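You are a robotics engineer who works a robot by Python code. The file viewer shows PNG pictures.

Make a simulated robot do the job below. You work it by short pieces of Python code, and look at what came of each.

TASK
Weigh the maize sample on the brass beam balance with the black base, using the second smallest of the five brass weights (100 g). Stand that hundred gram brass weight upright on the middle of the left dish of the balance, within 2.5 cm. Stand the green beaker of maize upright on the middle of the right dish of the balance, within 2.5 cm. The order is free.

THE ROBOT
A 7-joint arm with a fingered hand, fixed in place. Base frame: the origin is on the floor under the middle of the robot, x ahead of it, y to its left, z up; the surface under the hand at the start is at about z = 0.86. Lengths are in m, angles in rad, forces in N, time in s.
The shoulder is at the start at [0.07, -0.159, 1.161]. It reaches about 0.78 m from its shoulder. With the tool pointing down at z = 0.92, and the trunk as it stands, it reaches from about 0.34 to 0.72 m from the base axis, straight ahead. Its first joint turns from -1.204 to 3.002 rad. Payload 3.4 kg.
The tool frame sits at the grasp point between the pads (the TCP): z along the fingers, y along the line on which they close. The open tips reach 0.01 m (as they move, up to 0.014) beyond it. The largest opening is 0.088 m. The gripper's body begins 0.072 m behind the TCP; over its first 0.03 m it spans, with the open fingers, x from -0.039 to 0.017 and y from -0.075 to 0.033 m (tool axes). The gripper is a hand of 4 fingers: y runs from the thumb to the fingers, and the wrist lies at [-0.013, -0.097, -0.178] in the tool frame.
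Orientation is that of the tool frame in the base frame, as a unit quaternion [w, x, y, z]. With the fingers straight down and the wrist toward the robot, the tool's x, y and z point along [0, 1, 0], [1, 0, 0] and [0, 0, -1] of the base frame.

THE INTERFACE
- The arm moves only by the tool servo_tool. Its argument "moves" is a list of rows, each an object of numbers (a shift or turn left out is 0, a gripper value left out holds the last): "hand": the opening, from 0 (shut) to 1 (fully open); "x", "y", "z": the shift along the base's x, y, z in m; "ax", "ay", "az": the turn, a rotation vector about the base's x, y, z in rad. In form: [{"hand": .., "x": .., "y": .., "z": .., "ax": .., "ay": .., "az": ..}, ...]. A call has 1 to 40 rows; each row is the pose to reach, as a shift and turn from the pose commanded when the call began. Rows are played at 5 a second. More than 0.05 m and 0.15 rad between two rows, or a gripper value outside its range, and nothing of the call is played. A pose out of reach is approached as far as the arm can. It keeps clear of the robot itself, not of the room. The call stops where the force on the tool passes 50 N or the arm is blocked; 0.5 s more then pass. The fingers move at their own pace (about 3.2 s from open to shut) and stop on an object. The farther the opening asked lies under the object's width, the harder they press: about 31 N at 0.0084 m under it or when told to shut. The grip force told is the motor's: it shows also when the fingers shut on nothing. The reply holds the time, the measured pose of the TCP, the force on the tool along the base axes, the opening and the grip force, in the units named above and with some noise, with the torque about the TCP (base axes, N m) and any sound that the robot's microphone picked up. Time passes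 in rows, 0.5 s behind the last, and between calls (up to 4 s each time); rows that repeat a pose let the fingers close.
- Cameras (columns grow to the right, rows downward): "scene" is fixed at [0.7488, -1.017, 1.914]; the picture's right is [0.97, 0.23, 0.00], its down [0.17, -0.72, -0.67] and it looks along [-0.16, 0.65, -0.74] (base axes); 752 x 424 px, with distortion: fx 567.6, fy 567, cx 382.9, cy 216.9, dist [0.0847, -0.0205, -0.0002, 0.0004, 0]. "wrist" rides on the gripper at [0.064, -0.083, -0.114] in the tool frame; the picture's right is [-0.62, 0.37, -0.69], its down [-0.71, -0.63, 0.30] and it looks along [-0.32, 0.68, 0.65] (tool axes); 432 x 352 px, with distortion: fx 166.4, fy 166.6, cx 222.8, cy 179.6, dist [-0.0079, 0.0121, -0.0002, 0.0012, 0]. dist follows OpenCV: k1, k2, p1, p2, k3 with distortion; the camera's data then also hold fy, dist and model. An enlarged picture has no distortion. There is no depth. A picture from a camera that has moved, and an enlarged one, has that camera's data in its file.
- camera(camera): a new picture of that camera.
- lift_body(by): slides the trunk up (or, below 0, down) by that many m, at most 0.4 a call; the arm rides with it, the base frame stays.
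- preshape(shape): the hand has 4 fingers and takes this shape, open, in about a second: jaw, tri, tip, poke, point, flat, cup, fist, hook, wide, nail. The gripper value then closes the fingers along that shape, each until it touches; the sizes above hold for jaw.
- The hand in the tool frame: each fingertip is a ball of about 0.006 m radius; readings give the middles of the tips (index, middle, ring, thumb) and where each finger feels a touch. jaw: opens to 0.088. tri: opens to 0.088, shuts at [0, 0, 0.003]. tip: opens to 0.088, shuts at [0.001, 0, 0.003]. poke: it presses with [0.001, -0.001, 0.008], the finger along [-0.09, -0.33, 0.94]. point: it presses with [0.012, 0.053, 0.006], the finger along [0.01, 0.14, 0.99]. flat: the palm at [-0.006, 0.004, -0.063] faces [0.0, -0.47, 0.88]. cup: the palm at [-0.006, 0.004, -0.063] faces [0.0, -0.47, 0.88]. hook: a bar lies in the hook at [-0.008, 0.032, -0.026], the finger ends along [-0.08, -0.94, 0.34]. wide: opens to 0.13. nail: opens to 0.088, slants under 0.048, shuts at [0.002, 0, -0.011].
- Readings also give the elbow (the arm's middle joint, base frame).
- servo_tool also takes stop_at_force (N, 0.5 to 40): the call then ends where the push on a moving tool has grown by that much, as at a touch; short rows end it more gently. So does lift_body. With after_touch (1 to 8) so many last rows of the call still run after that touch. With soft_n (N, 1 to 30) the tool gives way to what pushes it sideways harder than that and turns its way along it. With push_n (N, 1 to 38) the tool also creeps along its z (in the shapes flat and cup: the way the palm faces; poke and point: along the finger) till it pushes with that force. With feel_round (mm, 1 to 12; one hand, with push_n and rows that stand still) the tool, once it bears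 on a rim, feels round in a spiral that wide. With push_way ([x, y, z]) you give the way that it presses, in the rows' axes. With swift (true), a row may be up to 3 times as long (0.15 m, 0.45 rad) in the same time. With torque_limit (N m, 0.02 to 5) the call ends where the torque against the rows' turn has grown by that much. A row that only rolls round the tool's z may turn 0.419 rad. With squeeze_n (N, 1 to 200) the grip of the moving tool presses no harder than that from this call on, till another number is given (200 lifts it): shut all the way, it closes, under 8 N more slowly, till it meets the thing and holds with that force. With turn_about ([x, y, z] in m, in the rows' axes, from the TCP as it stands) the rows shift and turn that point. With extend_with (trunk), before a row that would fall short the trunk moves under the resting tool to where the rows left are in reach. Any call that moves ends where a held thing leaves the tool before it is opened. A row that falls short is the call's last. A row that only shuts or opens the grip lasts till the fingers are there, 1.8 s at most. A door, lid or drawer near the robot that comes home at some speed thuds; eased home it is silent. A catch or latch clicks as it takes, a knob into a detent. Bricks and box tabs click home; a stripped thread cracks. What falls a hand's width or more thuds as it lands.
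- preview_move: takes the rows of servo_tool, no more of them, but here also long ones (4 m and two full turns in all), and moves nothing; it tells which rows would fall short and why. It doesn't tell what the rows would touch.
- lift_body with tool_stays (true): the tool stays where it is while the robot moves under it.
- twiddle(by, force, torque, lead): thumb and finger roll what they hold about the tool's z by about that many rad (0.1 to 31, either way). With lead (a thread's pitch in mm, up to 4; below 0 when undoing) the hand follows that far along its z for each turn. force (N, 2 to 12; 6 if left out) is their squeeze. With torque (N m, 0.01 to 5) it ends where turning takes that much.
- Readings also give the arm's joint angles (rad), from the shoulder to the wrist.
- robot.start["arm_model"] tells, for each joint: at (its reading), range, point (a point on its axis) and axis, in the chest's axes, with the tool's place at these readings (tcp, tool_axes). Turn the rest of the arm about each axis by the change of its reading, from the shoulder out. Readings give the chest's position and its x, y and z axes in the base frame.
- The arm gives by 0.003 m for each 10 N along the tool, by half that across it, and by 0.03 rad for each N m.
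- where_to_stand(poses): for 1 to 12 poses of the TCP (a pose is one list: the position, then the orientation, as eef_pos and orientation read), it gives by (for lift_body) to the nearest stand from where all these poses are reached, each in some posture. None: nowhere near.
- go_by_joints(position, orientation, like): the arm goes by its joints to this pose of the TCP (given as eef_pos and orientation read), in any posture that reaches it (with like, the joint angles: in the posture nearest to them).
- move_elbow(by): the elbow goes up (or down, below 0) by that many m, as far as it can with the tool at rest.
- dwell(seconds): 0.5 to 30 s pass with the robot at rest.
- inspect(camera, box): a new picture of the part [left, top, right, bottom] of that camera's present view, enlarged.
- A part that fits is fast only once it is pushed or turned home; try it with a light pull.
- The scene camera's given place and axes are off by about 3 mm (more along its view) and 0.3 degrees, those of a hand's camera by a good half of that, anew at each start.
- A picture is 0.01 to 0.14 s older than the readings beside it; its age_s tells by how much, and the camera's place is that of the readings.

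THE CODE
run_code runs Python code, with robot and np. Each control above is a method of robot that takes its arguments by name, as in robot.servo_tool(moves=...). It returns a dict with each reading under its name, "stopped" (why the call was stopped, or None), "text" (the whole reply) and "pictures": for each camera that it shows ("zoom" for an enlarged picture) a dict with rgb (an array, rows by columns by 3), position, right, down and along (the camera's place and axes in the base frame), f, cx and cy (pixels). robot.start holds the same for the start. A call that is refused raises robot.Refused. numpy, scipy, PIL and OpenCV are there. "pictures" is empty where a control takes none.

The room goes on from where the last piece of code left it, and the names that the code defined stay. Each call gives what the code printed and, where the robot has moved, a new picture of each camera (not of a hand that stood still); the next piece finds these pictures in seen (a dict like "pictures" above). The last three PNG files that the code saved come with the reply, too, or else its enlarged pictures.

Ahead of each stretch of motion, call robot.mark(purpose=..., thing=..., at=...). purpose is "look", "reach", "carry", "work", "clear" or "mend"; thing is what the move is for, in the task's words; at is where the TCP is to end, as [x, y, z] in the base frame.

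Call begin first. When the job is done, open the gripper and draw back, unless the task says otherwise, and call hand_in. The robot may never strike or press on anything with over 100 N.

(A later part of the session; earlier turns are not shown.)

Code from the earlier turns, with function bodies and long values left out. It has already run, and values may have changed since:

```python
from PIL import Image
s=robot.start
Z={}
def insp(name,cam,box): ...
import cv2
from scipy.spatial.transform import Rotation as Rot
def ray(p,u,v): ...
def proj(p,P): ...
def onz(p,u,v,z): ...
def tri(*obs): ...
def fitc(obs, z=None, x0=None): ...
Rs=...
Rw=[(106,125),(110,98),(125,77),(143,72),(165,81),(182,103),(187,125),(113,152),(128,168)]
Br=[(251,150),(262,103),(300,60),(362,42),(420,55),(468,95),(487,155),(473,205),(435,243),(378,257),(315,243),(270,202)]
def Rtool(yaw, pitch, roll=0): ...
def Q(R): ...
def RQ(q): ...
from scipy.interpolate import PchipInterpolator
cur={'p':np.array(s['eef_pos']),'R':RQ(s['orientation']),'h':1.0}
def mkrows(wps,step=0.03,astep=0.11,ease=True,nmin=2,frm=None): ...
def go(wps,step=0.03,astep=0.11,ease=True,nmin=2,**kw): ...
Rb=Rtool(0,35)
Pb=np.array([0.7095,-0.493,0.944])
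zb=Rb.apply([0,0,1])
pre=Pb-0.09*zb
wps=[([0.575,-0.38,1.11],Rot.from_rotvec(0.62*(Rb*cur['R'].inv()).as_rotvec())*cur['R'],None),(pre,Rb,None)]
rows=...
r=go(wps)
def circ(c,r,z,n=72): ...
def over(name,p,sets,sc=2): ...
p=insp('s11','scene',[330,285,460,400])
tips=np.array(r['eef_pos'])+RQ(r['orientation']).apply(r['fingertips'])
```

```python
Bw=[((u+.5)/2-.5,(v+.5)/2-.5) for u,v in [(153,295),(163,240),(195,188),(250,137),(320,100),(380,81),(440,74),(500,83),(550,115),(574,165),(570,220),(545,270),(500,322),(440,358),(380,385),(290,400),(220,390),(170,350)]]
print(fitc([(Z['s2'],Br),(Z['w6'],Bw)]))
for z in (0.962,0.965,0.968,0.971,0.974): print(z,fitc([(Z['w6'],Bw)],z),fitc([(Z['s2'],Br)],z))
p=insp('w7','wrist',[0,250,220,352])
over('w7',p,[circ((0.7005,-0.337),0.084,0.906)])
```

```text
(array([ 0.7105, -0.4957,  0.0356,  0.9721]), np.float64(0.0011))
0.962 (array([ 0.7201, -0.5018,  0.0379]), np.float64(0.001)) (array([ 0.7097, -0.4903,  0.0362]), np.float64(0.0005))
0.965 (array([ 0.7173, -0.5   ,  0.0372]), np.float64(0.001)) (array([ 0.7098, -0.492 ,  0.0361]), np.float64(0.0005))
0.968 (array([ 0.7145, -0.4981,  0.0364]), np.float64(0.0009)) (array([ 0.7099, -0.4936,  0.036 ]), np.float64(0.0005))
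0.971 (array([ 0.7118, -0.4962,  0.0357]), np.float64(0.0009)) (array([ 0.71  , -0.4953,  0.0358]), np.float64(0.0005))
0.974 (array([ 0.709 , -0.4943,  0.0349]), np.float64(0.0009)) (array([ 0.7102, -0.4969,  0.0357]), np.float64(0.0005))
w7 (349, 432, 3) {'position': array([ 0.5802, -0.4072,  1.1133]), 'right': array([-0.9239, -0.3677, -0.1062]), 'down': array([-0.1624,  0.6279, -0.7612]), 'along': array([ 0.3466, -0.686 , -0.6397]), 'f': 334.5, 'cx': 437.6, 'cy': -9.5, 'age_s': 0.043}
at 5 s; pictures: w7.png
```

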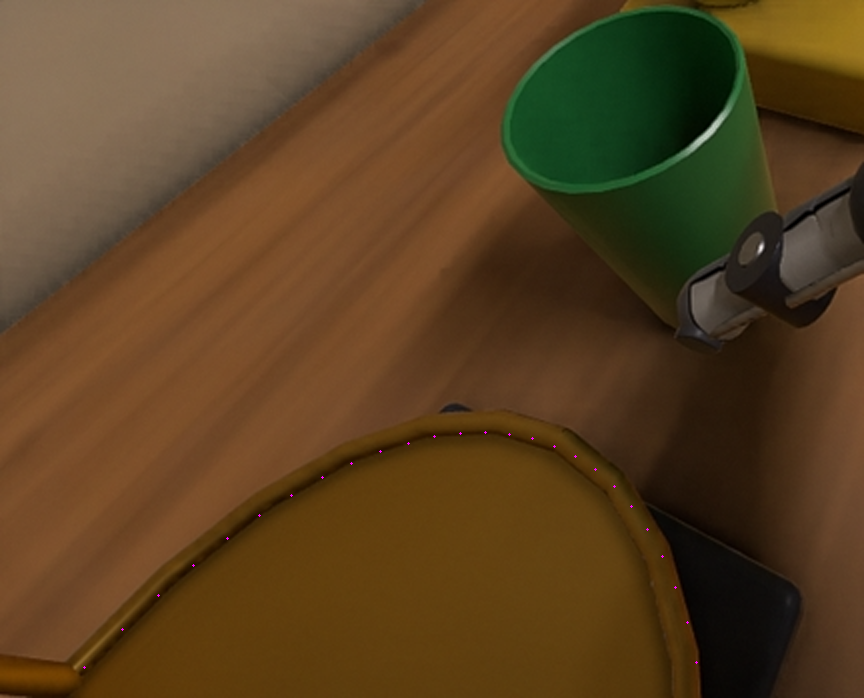

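```python
h2=lambda L:[((u+.5)/2-.5,(v+.5)/2-.5) for u,v in L]
Rw2=h2([(100,635),(165,570),(260,494),(360,440),(440,414),(500,409),(570,426),(625,470),(670,540),(695,630),(700,690)])
print('right',fitc([(Z['s3'],Rs),(Z['w7'],Rw2)]), fitc([(Z['s3'],Rs),(Z['w7'],Rw2),(Z['w3'],Rw)]))
W1=seen['wrist']
Rm=RQ(r['orientation']);pm=np.array(r['eef_pos'])
def onx(p,u,v,x):
    o,d=ray(p,u,v);o=Rm.inv().apply(o-pm);d=Rm.inv().apply(d);return (o+d*(x-o[0])/d[0]).round(4)
for n,(u,v),x in [('idx knuckle',(490,325),0.01),('idx pip',(595,445),0.008),('idx dip',(650,512),0.006),('idx tip',(690,560),0.005),('thumb base',(510,140),0.003),('thumb mid',(625,178),0.002),('thumb ip',(708,200),0.001),('thumb tip',(762,218),0)]:
    print(n,onx(Z['s11'],u/2,v/2,x))
Pb=np.array([0.7125,-0.4957,0.947])
print(robot.preview_move(moves=mkrows([(Pb,None,None)],step=0.015))['text'])
```

```text
right (array([ 0.7004, -0.3411,  0.0836,  0.9113]), np.float64(0.0015)) (array([ 0.701 , -0.3387,  0.0846,  0.9074]), np.float64(0.007))
idx knuckle [ 0.01    0.0232 -0.067 ]
idx pip [ 0.008   0.0361 -0.0306]
idx dip [ 0.006   0.0433 -0.0106]
idx tip [0.005  0.0486 0.0037]
thumb base [ 0.003  -0.0298 -0.0734]
thumb mid [ 0.002  -0.0384 -0.0397]
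thumb ip [ 0.001  -0.0464 -0.0151]
thumb tip [ 0.     -0.051   0.0018]
every row is in reach
fingertips at the last pose, as now bent (base frame): [[0.716, -0.543, 0.95], [0.709, -0.544, 0.938], [0.699, -0.544, 0.929], [0.713, -0.444, 0.947]]
at 5 s; pictures: scene, wrist
```

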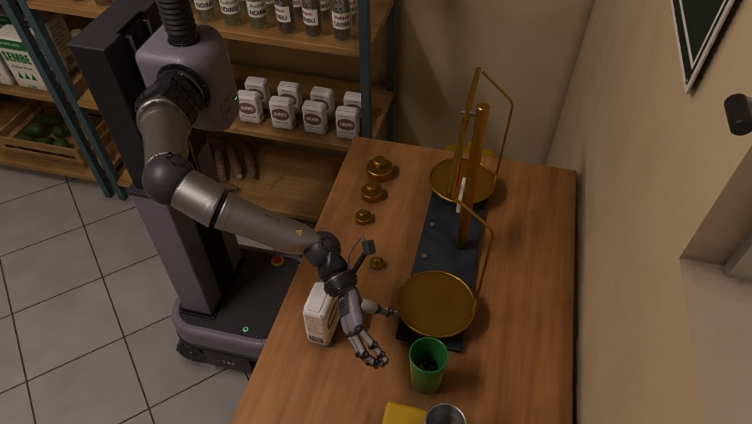

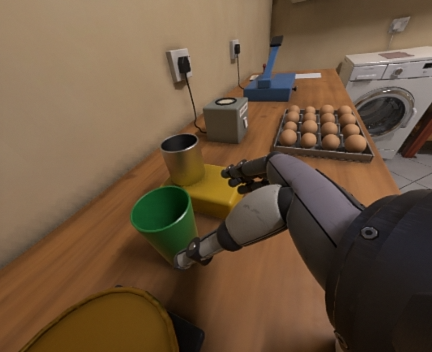

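```python
Pb=np.array([0.7115,-0.4962,0.954])
robot.mark(purpose="reach",thing="green beaker of maize",at=Pb.tolist())
r=go([(Pb,None,None)],step=0.014)
p=insp('s12','scene',[360,300,480,400])
p=insp('w8','wrist',[130,130,310,300])
```

```text
8 rows
time: 7.4
eef_pos: [0.7096, -0.4932, 0.9553]
orientation: [0.001, 0.888, 0.001, 0.461]
ft_force: [-0.7, 0.4, -0.3]
ft_torque: [-0.02, -0.01, 0.0]
gripper_width: 0.0881
finger_force: 0.0
shape: jaw
fingertips: [[0.005, 0.0492, 0.0029], [-0.009, 0.05, 0.003], [-0.0234, 0.0501, -0.0005], [0.0002, -0.0499, 0.0012]]
joint angles: [1.677, 0.719, 0.684, 0.766, -2.281, -0.518, 2.85]
elbow: [0.292, -0.3286, 1.1607]
joints allow a turn about the tool's z of: [0.524, -0.349]
trunk travel left (down, up): [-0.783, 0.057]
chest position: [0.0012, -0.0009, 1.1605]
chest axes: [[1.0, 0.0, -0.001], [0.0, 1.0, 0.0017], [0.001, -0.0017, 1.0]]
cmd [ 0.7115 -0.4962  0.954 ] rot err [-0.0027  0.0022  0.0009]
s12 (421, 752, 3) {'position': array([ 0.7488, -1.017 ,  1.914 ]), 'right': array([0.9723, 0.2335, 0.    ]), 'down': array([ 0.1728, -0.7196, -0.6725]), 'along': array([-0.1571,  0.6539, -0.7401]), 'f': 2414.4, 'cx': 218.9, 'cy': -352.5, 'age_s': 0.093}
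w8 (349, 432, 3) {'position': array([ 0.6519, -0.4107,  1.0731]), 'right': array([-0.9232, -0.3691, -0.107 ]), 'down': array([-0.1632,  0.6285, -0.7606]), 'along': array([ 0.3479, -0.6847, -0.6404]), 'f': 341.9, 'cx': 222.1, 'cy': 101.9, 'age_s': 0.02}
at 7 s; pictures: scene, wrist, s12.png, w8.png
```

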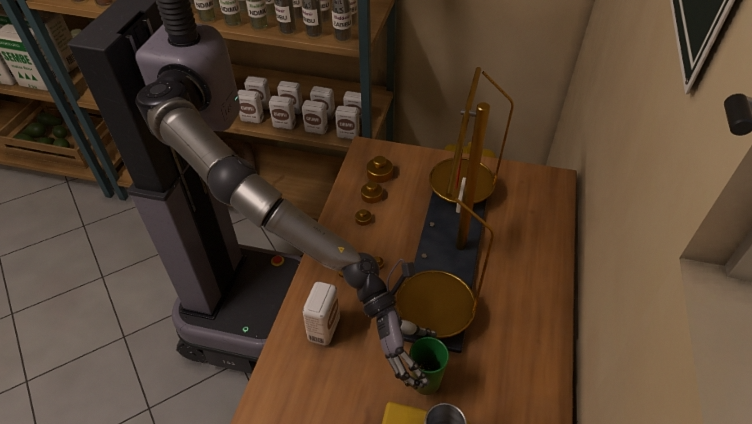

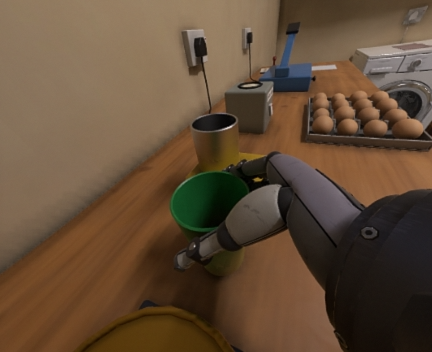

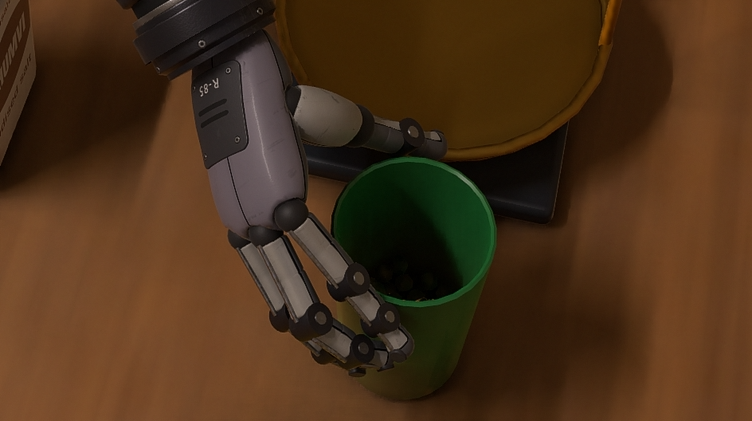

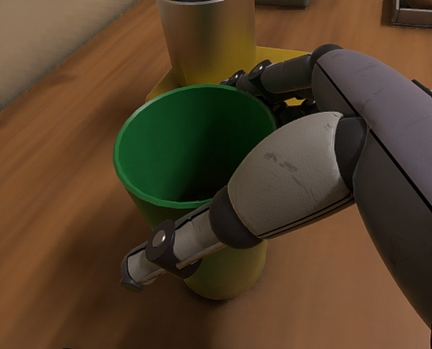

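```python
sets=[circ((0.7105,-0.4957),0.0356,0.9721),circ((0.7095,-0.4936),0.028,0.86)]
over('s12',Z['s12'],sets);over('w8',Z['w8'],sets)
```

```text
at 7 s; pictures: s12.png, w8.png
```

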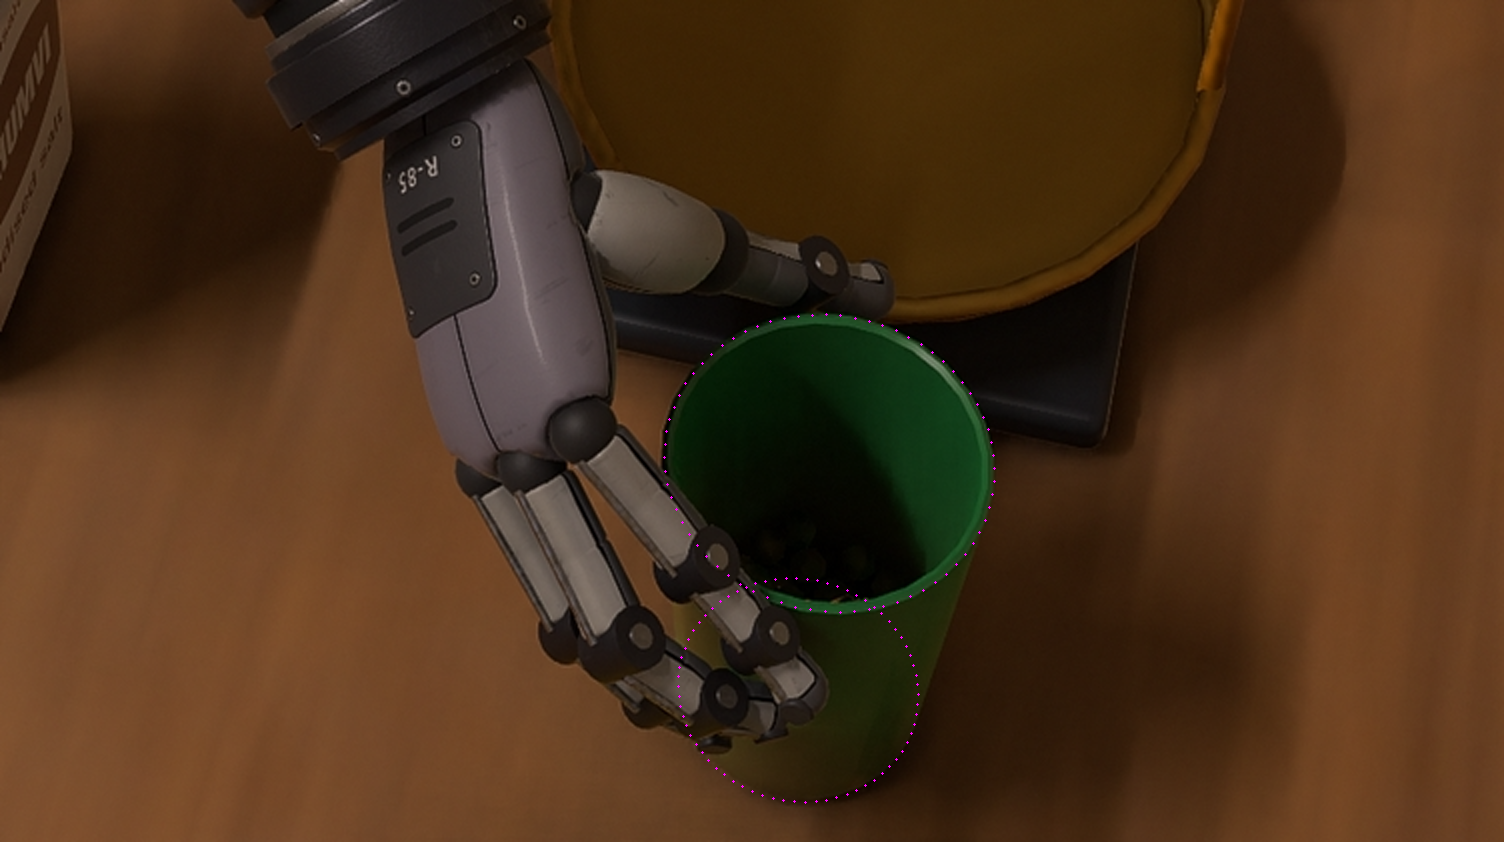

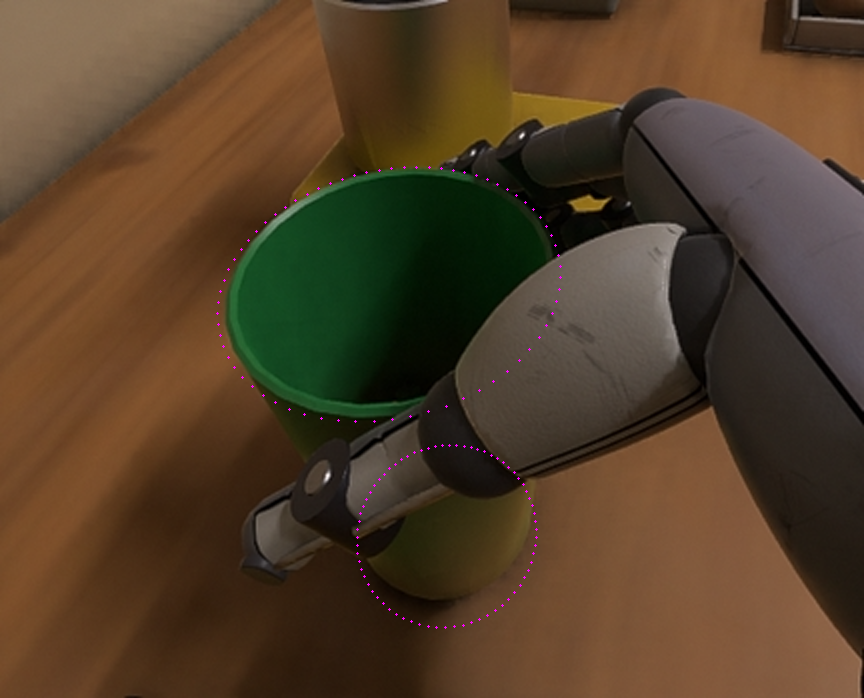

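```python
Bw2=h2([(226,315),(233,270),(262,228),(310,194),(360,175),(420,169),(480,178),(525,204),(550,245),(232,350),(258,383),(300,407),(360,418)])
print(fitc([(Z['w6'],Bw),(Z['w8'],Bw2)]))
Bb2=h2([(372,562),(400,589),(440,600),(480,591),(515,562),(532,520),(534,490)])
for z in (0.857,0.86,0.863): print(z,fitc([(Z['w8'],Bb2)],z))
```

```text
(array([ 0.7096, -0.4949,  0.0348,  0.9733]), np.float64(0.0012))
0.857 (array([ 0.7132, -0.5019,  0.0287]), np.float64(0.0005))
0.86 (array([ 0.7123, -0.5006,  0.0283]), np.float64(0.0004))
0.863 (array([ 0.7115, -0.4993,  0.0279]), np.float64(0.0004))
at 7 s; pictures: none, as the robot has not moved
```

```python
def raw(rows,**kw):
    r=robot.servo_tool(moves=rows,**kw);L=rows[-1]
    if r['stopped']:
        cur['p']=np.array(r['eef_pos']);cur['R']=RQ(r['orientation'])
    else:
        cur['p']=cur['p']+[L.get(k,0) for k in 'xyz'];cur['R']=Rot.from_rotvec([L.get(k,0) for k in ('ax','ay','az')])*cur['R']
    cur['h']=L.get('hand',cur['h'])
    print(r['text']);print('cmd',cur['p'].round(4));return r
d=dict(x=0.0015,y=-0.003,z=-0.001)
r=raw([dict(d,hand=0.95),dict(d,hand=0.87),dict(d,hand=0.0)],squeeze_n=9)
p=insp('s12','scene',[360,300,480,400]);over('s12',p,sets)
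p=insp('w9','wrist',[130,130,310,300]);over('w9',p,[circ((0.7096,-0.4949),0.0348,0.9733),circ((0.7123,-0.5006),0.0283,0.86)])
```

```text
time: 9.0
eef_pos: [0.7114, -0.4961, 0.9549]
orientation: [0.001, 0.888, 0.001, 0.461]
ft_force: [-0.6, 0.0, 0.4]
mean force: [0.18, 0.25, -0.08]
ft_torque: [0.0, 0.0, 0.01]
gripper_width: 0.0784
finger_force: 8.8
shape: jaw
fingertips: [[0.0055, 0.0426, 0.0042], [-0.0087, 0.0408, 0.0037], [-0.0231, 0.0402, -0.0005], [0.0007, -0.0366, 0.0048]]
touch: [[0.0065, 0.0363, 0.0023], -, -, [0.0026, -0.027, -0.0146]]
joint angles: [1.656, 0.707, 0.688, 0.723, -2.25, -0.499, 2.824]
elbow: [0.2959, -0.3278, 1.1569]
joints allow a turn about the tool's z of: [0.349, -0.349]
trunk travel left (down, up): [-0.783, 0.057]
chest position: [0.0011, -0.0008, 1.1605]
chest axes: [[1.0, 0.0, -0.001], [0.0, 1.0, 0.0017], [0.001, -0.0017, 1.0]]
cmd [ 0.713  -0.4992  0.953 ]
s12 (421, 752, 3) {'position': array([ 0.7488, -1.017 ,  1.914 ]), 'right': array([0.9723, 0.2335, 0.    ]), 'down': array([ 0.1728, -0.7196, -0.6725]), 'along': array([-0.1571,  0.6539, -0.7401]), 'f': 2414.4, 'cx': 218.9, 'cy': -352.5, 'age_s': 0.093}
w9 (349, 432, 3) {'position': array([ 0.6553, -0.4132,  1.0721]), 'right': array([-0.9231, -0.3692, -0.1069]), 'down': array([-0.1631,  0.6282, -0.7608]), 'along': array([ 0.3481, -0.6848, -0.6401]), 'f': 341.9, 'cx': 222.1, 'cy': 101.9, 'age_s': 0.021}
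at 9 s; pictures: scene, wrist, s12.png, w9.png
```

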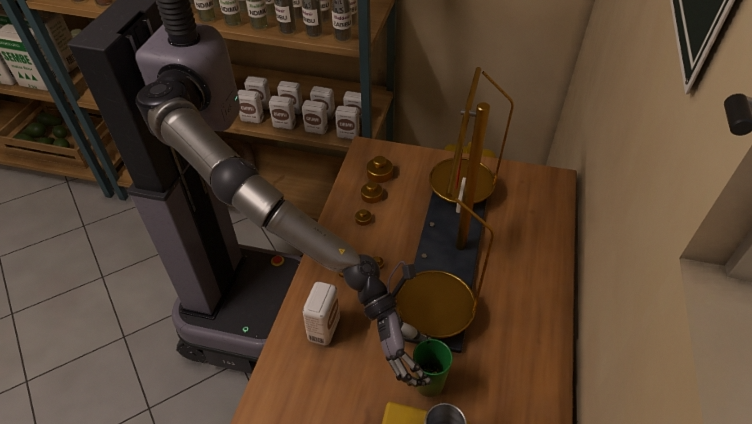

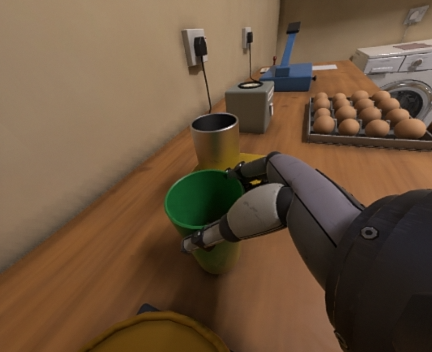

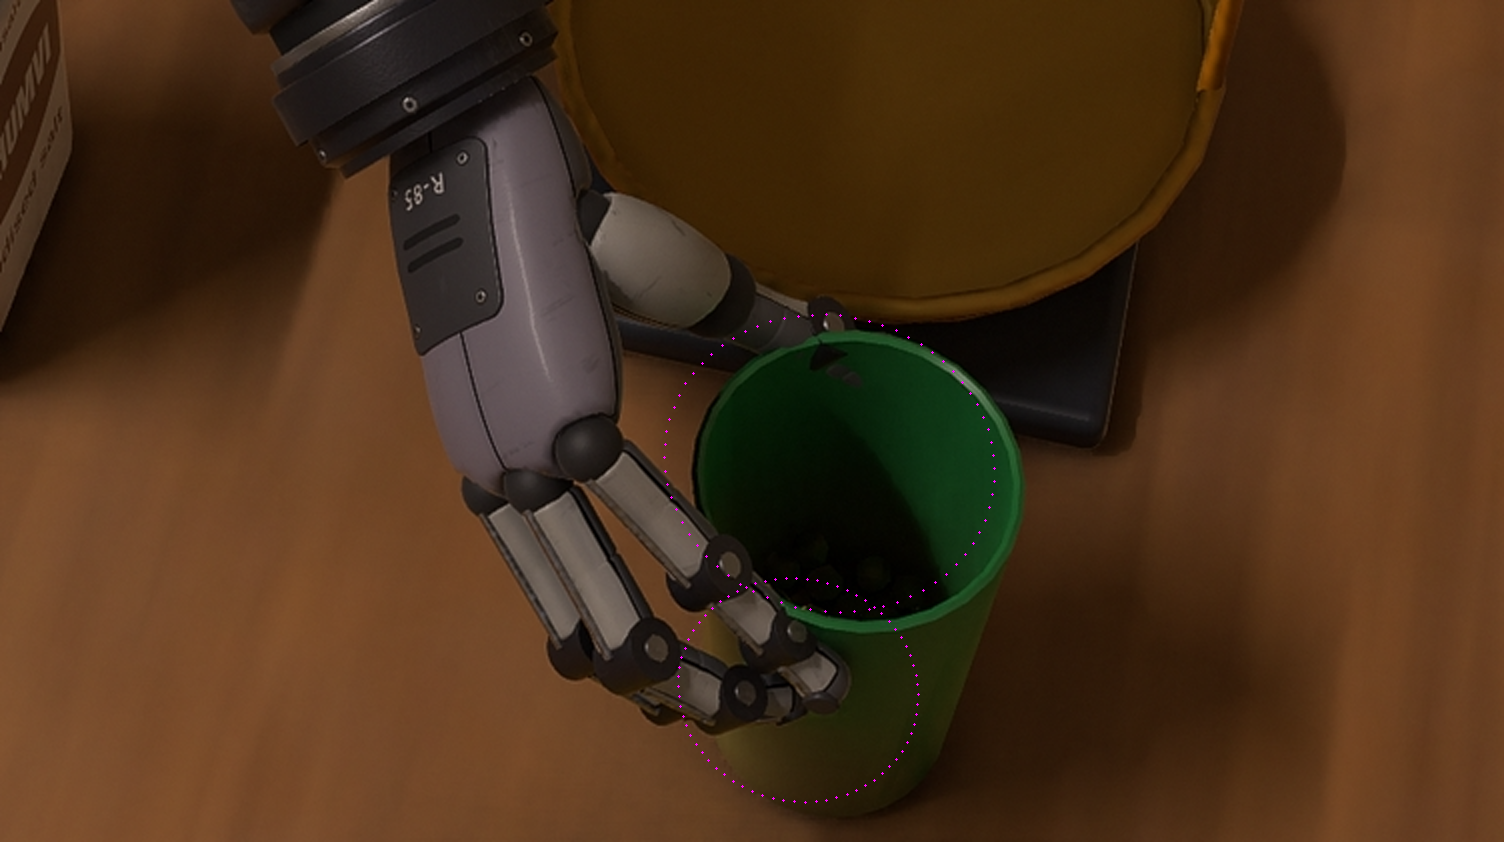

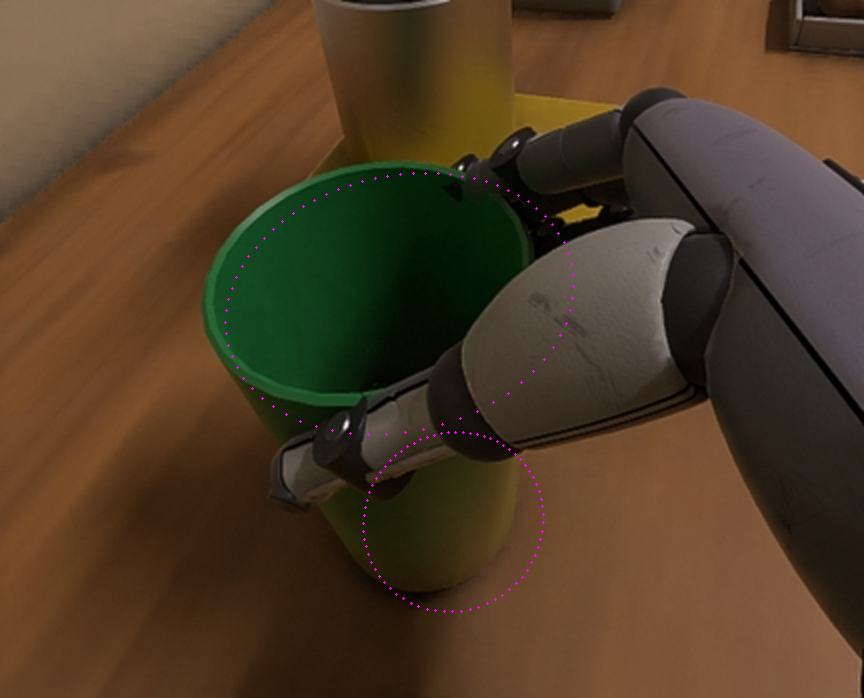

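```python
Bs3=h2([(693,470),(705,410),(745,363),(800,337),(860,330),(920,343),(975,378),(1012,430),(1024,490),(1012,550),(975,600),(920,626),(860,632),(820,627)])
c,_=fitc([(Z['s12'],Bs3)],0.9721);print(c)
sets=[circ(c,c[2],0.9721)]
p=insp('s13','scene',[360,300,480,400]);over('s13',p,sets)
p=insp('w10','wrist',[130,130,310,300]);over('w10',p,sets)
```

```text
[ 0.7173 -0.4986  0.0361]
s13 (421, 752, 3) {'position': array([ 0.7488, -1.017 ,  1.914 ]), 'right': array([0.9723, 0.2335, 0.    ]), 'down': array([ 0.1728, -0.7196, -0.6725]), 'along': array([-0.1571,  0.6539, -0.7401]), 'f': 2414.4, 'cx': 218.9, 'cy': -352.5, 'age_s': 0.093}
w10 (349, 432, 3) {'position': array([ 0.6553, -0.4132,  1.0721]), 'right': array([-0.9231, -0.3692, -0.1069]), 'down': array([-0.1631,  0.6282, -0.7608]), 'along': array([ 0.3481, -0.6848, -0.6401]), 'f': 341.9, 'cx': 222.1, 'cy': 101.9, 'age_s': 0.021}
at 9 s; pictures: s13.png, w10.png
```

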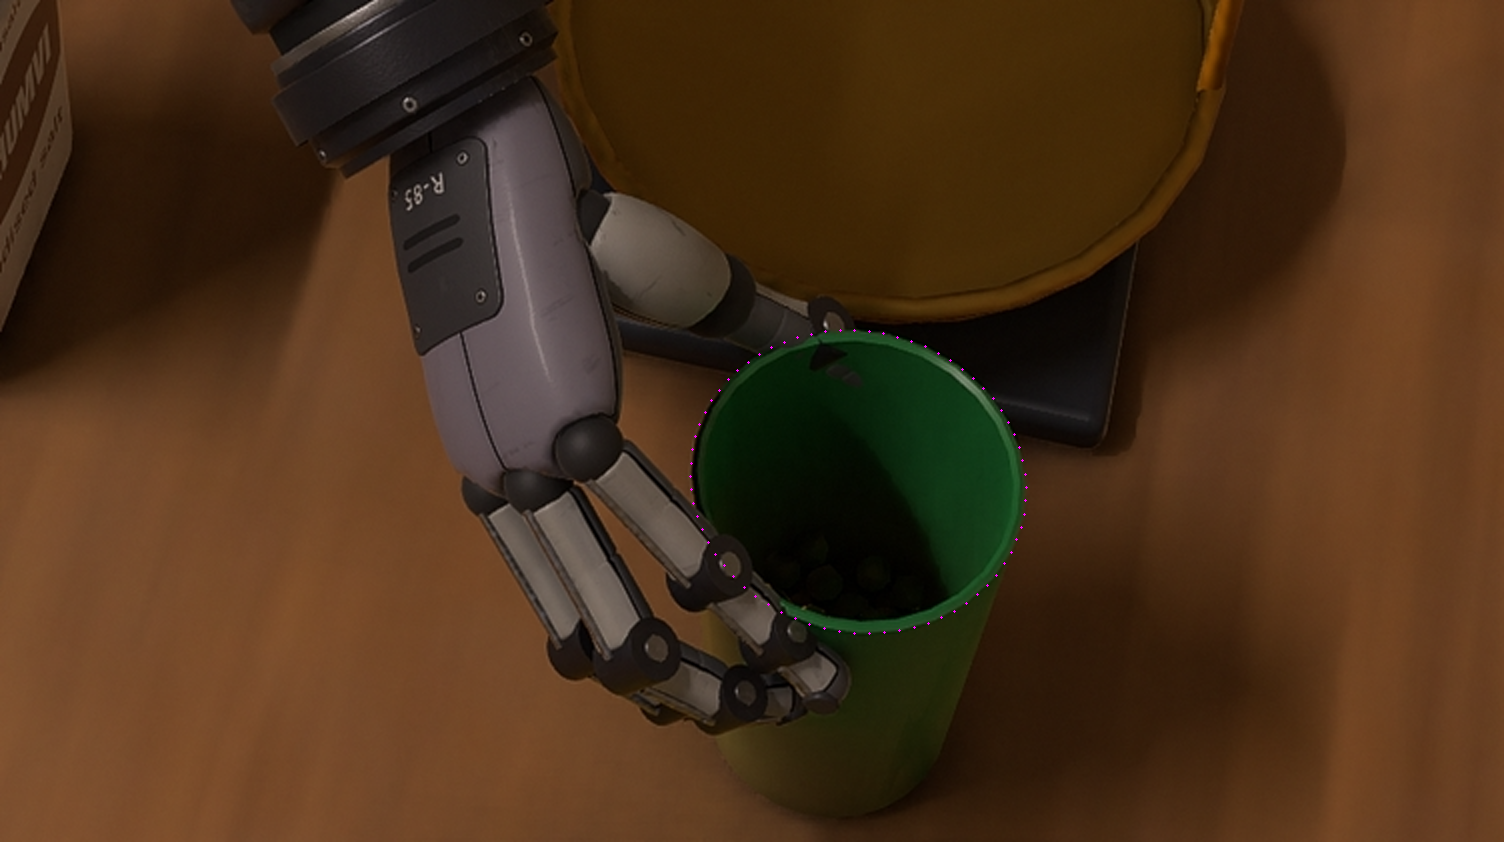

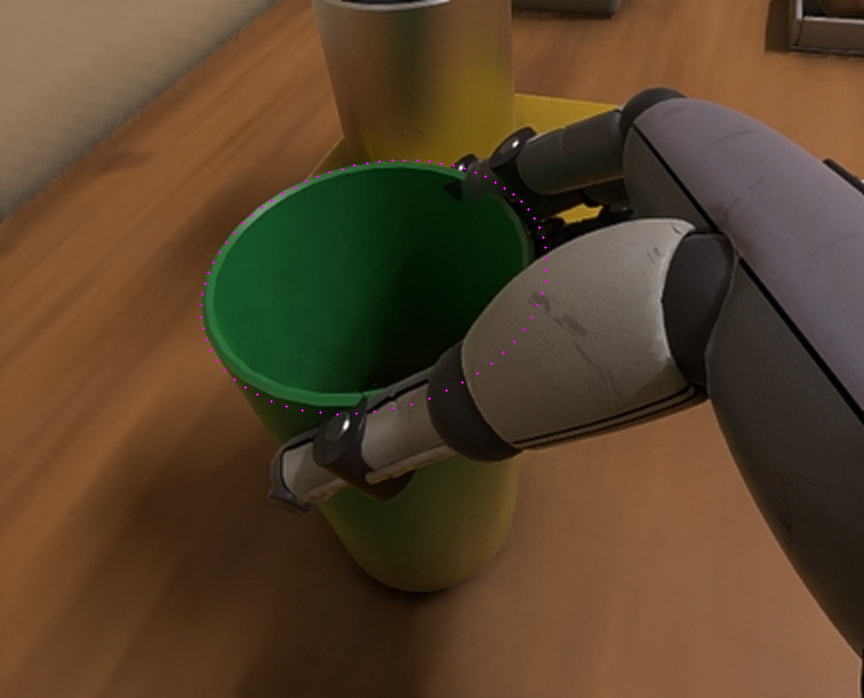

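```python
robot.mark(purpose="carry",thing="green beaker of maize",at=[0.695,-0.339,0.98])
r=go([(cur['p']+[0,0.002,0.015],None,None)],step=0.005)
c2=c[:2]+np.array(r['eef_pos'][:2])-[0.7114,-0.4961];dz=r['eef_pos'][2]-0.9549
sets=[circ(c2,0.0356,0.9721+dz),circ(c2,0.028,0.861+dz)]
p=insp('s13','scene',[360,300,480,400]);over('s13',p,sets)
p=insp('w10','wrist',[130,130,310,300]);over('w10',p,sets)
```

```text
4 rows
time: 10.5
eef_pos: [0.7112, -0.4968, 0.9671]
orientation: [0.002, 0.888, 0.001, 0.461]
ft_force: [-0.8, 0.8, -1.0]
ft_torque: [0.0, -0.01, -0.01]
gripper_width: 0.0711
finger_force: 9.3
shape: jaw
fingertips: [[0.0051, 0.0401, 0.0042], [-0.0092, 0.0397, 0.0041], [-0.0231, 0.037, -0.0002], [0.0007, -0.0361, 0.0041]]
touch: [[0.0054, 0.0374, 0.0003], -, -, [0.001, -0.0315, 0.0055]]
joint angles: [1.703, 0.721, 0.681, 0.763, -2.238, -0.52, 2.794]
elbow: [0.2935, -0.3308, 1.168]
joints allow a turn about the tool's z of: [0.524, -0.349]
trunk travel left (down, up): [-0.783, 0.057]
chest position: [0.0016, -0.0027, 1.1597]
chest axes: [[1.0, 0.0, -0.0011], [0.0, 1.0, 0.0018], [0.0011, -0.0018, 1.0]]
cmd [ 0.713  -0.4972  0.968 ] rot err [-0.0045  0.0022 -0.0001]
s13 (421, 752, 3) {'position': array([ 0.7488, -1.017 ,  1.914 ]), 'right': array([0.9723, 0.2335, 0.    ]), 'down': array([ 0.1728, -0.7196, -0.6725]), 'along': array([-0.1571,  0.6539, -0.7401]), 'f': 2414.4, 'cx': 218.9, 'cy': -352.5, 'age_s': 0.077}
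w10 (349, 432, 3) {'position': array([ 0.6553, -0.4126,  1.0864]), 'right': array([-0.9234, -0.3686, -0.107 ]), 'down': array([-0.1629,  0.6287, -0.7604]), 'along': array([ 0.3476, -0.6847, -0.6406]), 'f': 341.9, 'cx': 222.1, 'cy': 101.9, 'age_s': 0.037}
at 10 s; pictures: scene, wrist, s13.png, w10.png
```

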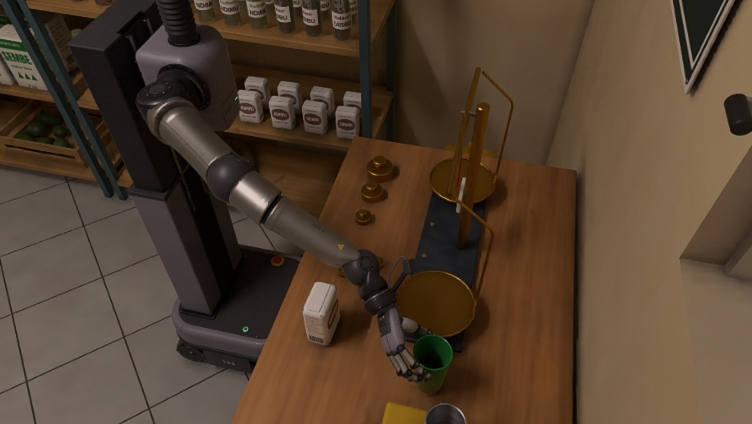

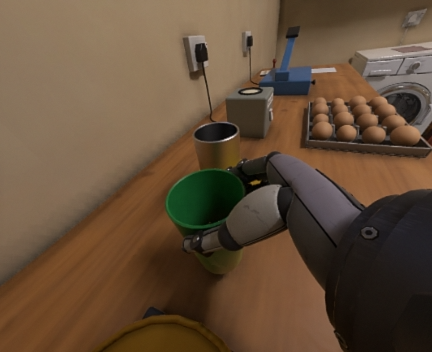

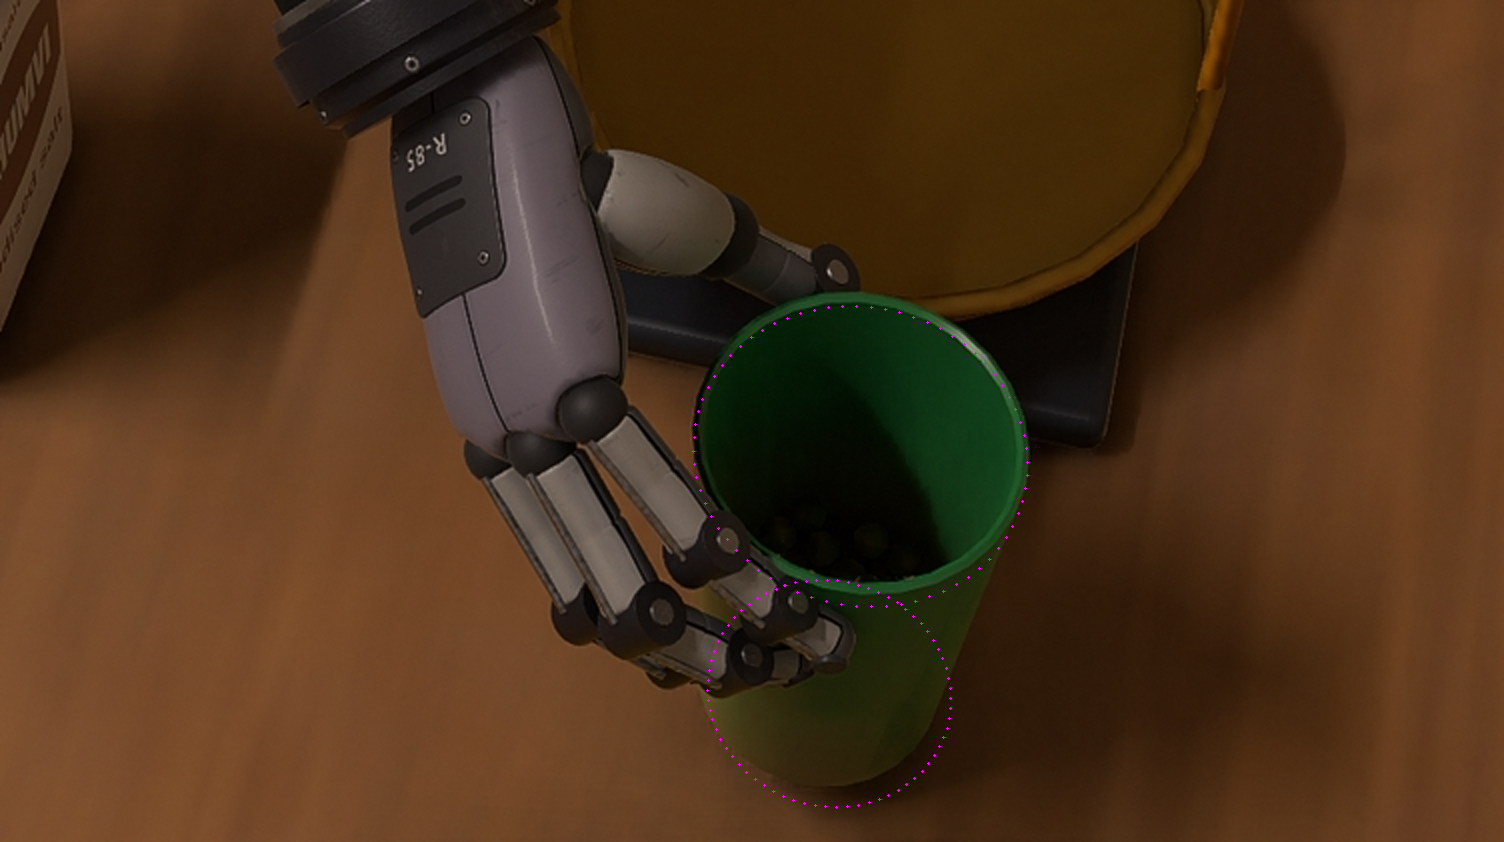

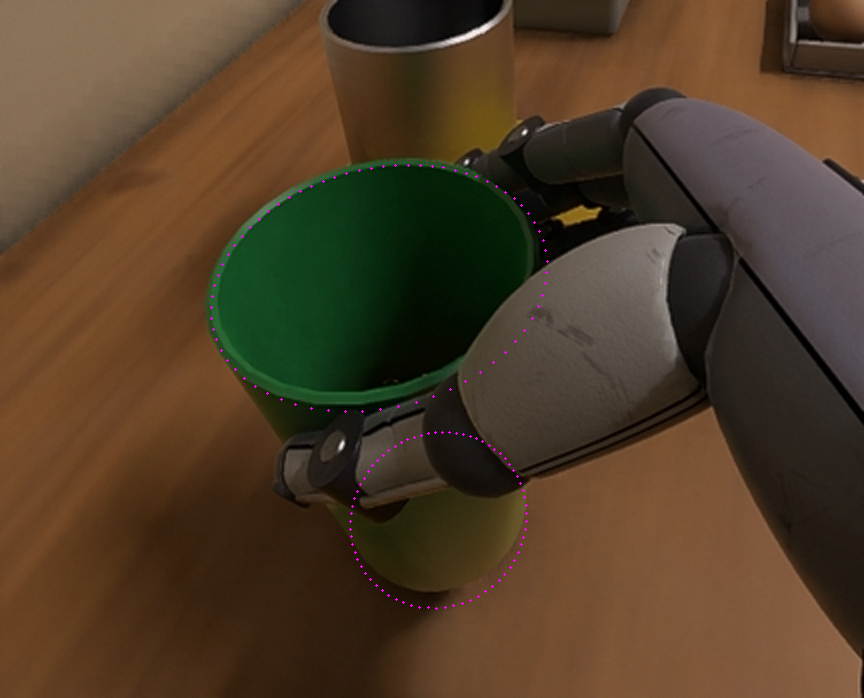

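```python
wps=[([0.709,-0.485,1.02],None,None),([0.704,-0.44,1.035],None,None),([0.698,-0.365,1.033],None,None),([0.697,-0.3405,1.012],None,None)]
print(robot.preview_move(moves=mkrows(wps,step=0.018))['text'])
r=go(wps,step=0.018)
pm=np.array(r['eef_pos']);c2=pm[:2]+[0.005,0]
sets=[circ(c2,0.0356,pm[2]+0.0185),circ(c2,0.028,pm[2]-0.093),circ((0.7004,-0.3411),0.0836,0.9113)]
p=insp('s14','scene',[370,235,500,350]);over('s14',p,sets)
p=insp('w11','wrist',[110,130,310,320]);over('w11',p,sets)
```

```text
every row is in reach
fingertips at the last pose, as now bent (base frame): [[0.702, -0.379, 1.014], [0.694, -0.379, 1.003], [0.683, -0.377, 0.994], [0.7, -0.303, 1.01]]
14 rows
time: 13.9
eef_pos: [0.6962, -0.3383, 1.0112]
orientation: [0.002, 0.888, 0.0, 0.461]
ft_force: [0.0, -0.5, -1.2]
ft_torque: [0.04, -0.02, -0.01]
gripper_width: 0.0662
finger_force: 8.9
shape: jaw
fingertips: [[0.0051, 0.0398, 0.0029], [-0.01, 0.0381, 0.0032], [-0.0233, 0.036, -0.0004], [-0.0003, -0.0371, 0.0035]]
touch: [[0.0051, 0.0363, -0.0015], [-0.0081, 0.0338, 0.0051], -, [0.0024, -0.0323, 0.0041]]
joint angles: [1.932, 0.709, 0.766, 1.346, -2.403, -1.031, 3.011]
elbow: [0.2869, -0.3252, 1.2223]
joints allow a turn about the tool's z of: [1.396, -0.524]
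trunk travel left (down, up): [-0.783, 0.057]
chest position: [0.0015, -0.0016, 1.1621]
chest axes: [[1.0, 0.0, -0.0011], [0.0, 1.0, 0.0015], [0.0011, -0.0015, 1.0]]
cmd [ 0.697  -0.3405  1.012 ] rot err [-0.0035  0.0022 -0.0018]
s14 (421, 752, 3) {'position': array([ 0.7488, -1.017 ,  1.914 ]), 'right': array([0.9723, 0.2335, 0.    ]), 'down': array([ 0.1728, -0.7196, -0.6725]), 'along': array([-0.1571,  0.6539, -0.7401]), 'f': 2083.5, 'cx': 185.4, 'cy': -66.5, 'age_s': 0.078}
w11 (349, 432, 3) {'position': array([ 0.6401, -0.2543,  1.1303]), 'right': array([-0.9243, -0.3665, -0.1062]), 'down': array([-0.1611,  0.627 , -0.7622]), 'along': array([ 0.346 , -0.6874, -0.6386]), 'f': 306.1, 'cx': 239.9, 'cy': 91.2, 'age_s': 0.038}
at 14 s; pictures: scene, wrist, s14.png, w11.png
```

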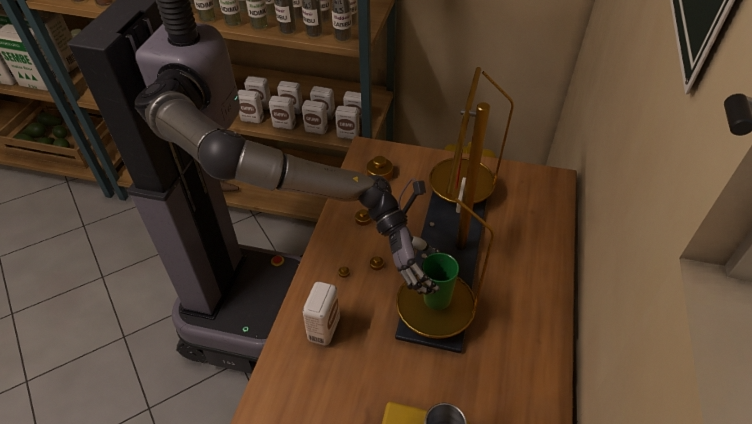

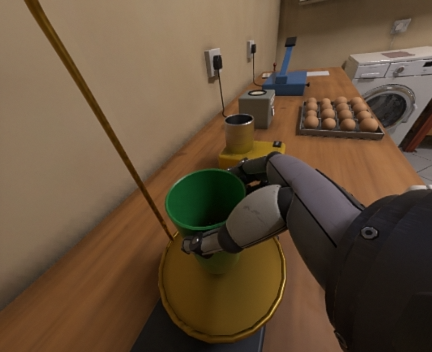

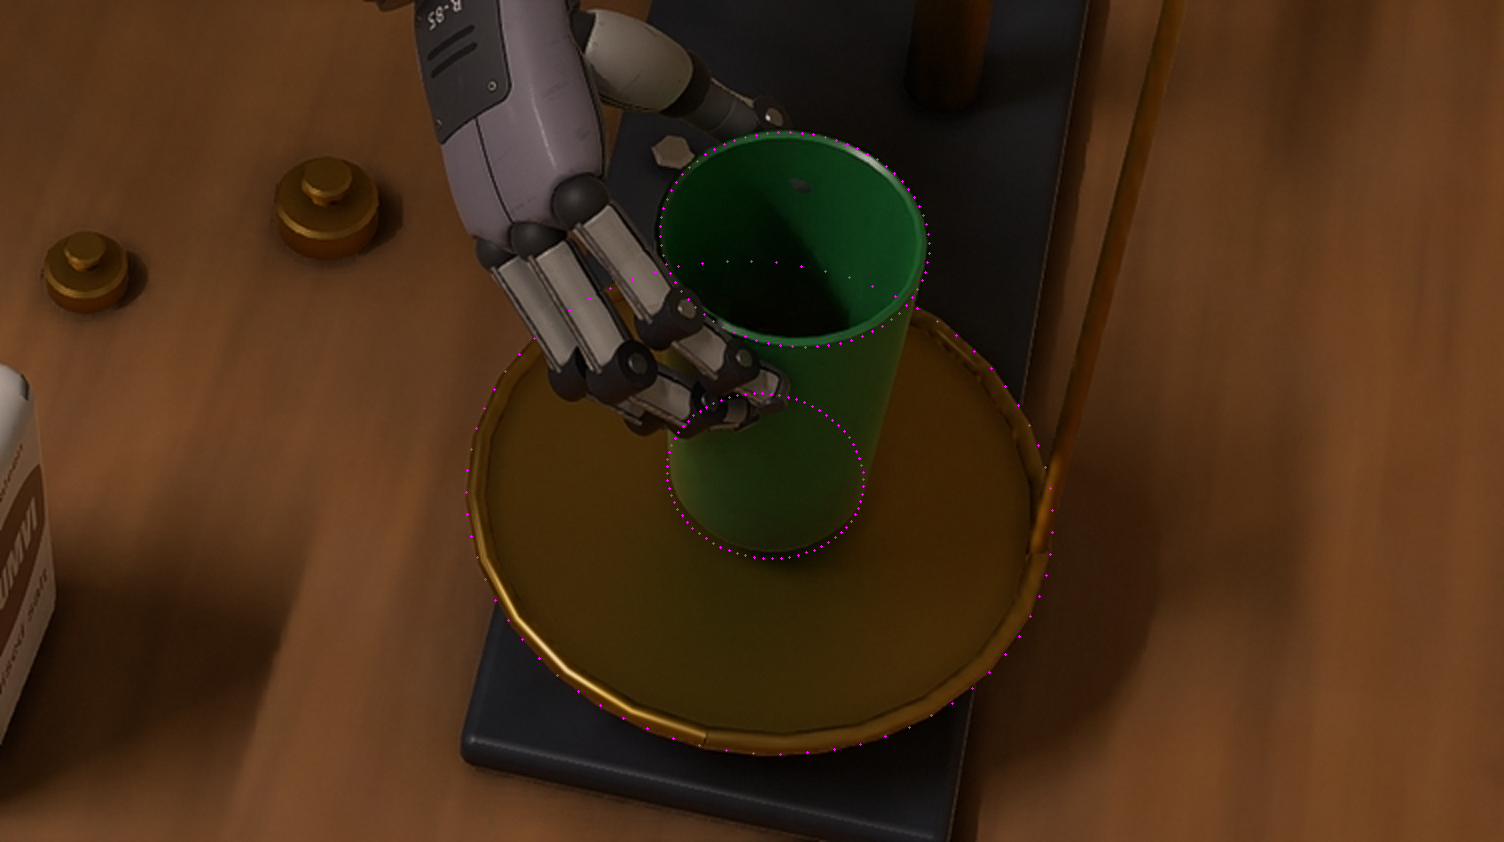

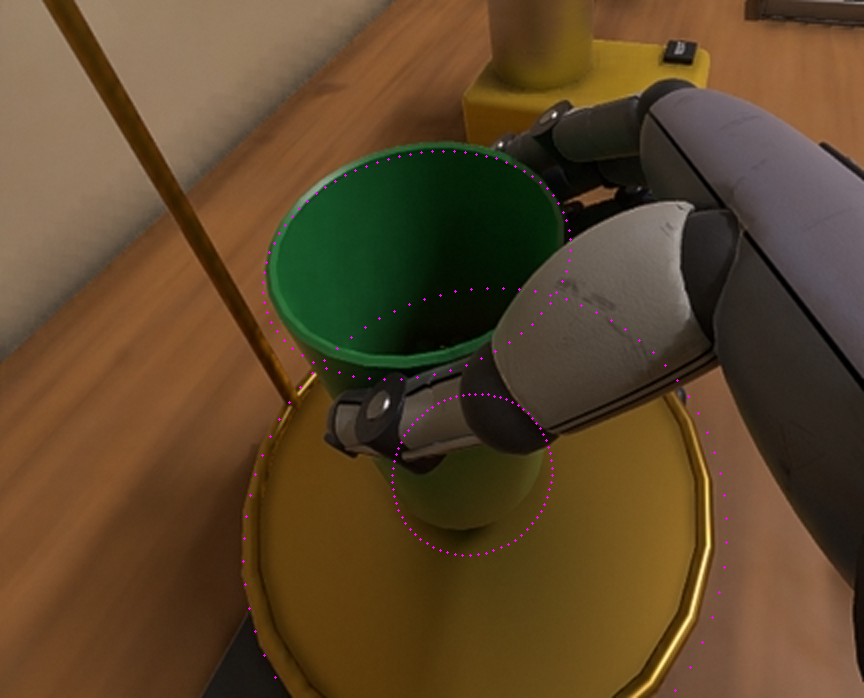

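```python
zs=np.cumsum([0.003,0.004,0.004,0.004,0.003,0.003,0.002,0.002]+[0.0013]*15)
rows=[dict(y=-0.001*min(1,z/0.012),z=-float(z)) for z in zs]
r=raw(rows,stop_at_force=2.2)
pm=np.array(r['eef_pos']);c2=pm[:2]+[0.005,0]
sets=[circ(c2,0.0356,pm[2]+0.0185),circ(c2,0.028,pm[2]-0.093),circ((0.7004,-0.3411),0.0836,0.9113)]
p=insp('s15','scene',[370,235,500,350]);over('s15',p,sets)
p=insp('w12','wrist',[110,130,310,350]);over('w12',p,sets)
```

```text
time: 17.9
eef_pos: [0.6959, -0.34, 0.979]
orientation: [0.002, 0.887, 0.001, 0.461]
ft_force: [-0.5, -0.1, 0.9]
ft_torque: [0.03, 0.01, 0.05]
gripper_width: 0.0658
finger_force: 9.3
shape: jaw
fingertips: [[0.0053, 0.0392, 0.0042], [-0.0097, 0.0384, 0.0029], [-0.0236, 0.0333, -0.0007], [0.001, -0.0368, 0.0034]]
touch: [[0.0053, 0.0359, -0.0009], [-0.0077, 0.0342, 0.0051], -, [0.0023, -0.0329, 0.0039]]
joint angles: [1.778, 0.747, 0.918, 1.312, -2.52, -1.056, 3.004]
elbow: [0.2883, -0.3279, 1.1876]
joints allow a turn about the tool's z of: [1.396, -0.349]
trunk travel left (down, up): [-0.783, 0.057]
chest position: [0.0002, -0.0011, 1.1597]
chest axes: [[1.0, 0.0, -0.0005], [0.0, 1.0, 0.0013], [0.0005, -0.0013, 1.0]]
stopped in row 18: the force on the tool changed by as much as was asked; the commanded pose now lies on the row's line, as far along as the tool got
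cmd [ 0.6959 -0.34    0.979 ]
s15 (421, 752, 3) {'position': array([ 0.7488, -1.017 ,  1.914 ]), 'right': array([0.9723, 0.2335, 0.    ]), 'down': array([ 0.1728, -0.7196, -0.6725]), 'along': array([-0.1571,  0.6539, -0.7401]), 'f': 2083.5, 'cx': 185.4, 'cy': -66.5, 'age_s': 0.118}
w12 (349, 432, 3) {'position': array([ 0.6401, -0.2558,  1.0953]), 'right': array([-0.924 , -0.3673, -0.1058]), 'down': array([-0.1618,  0.6268, -0.7622]), 'along': array([ 0.3462, -0.6871, -0.6387]), 'f': 265.4, 'cx': 236.6, 'cy': 79.1, 'age_s': 0.045}
at 18 s; pictures: scene, wrist, s15.png, w12.png
```

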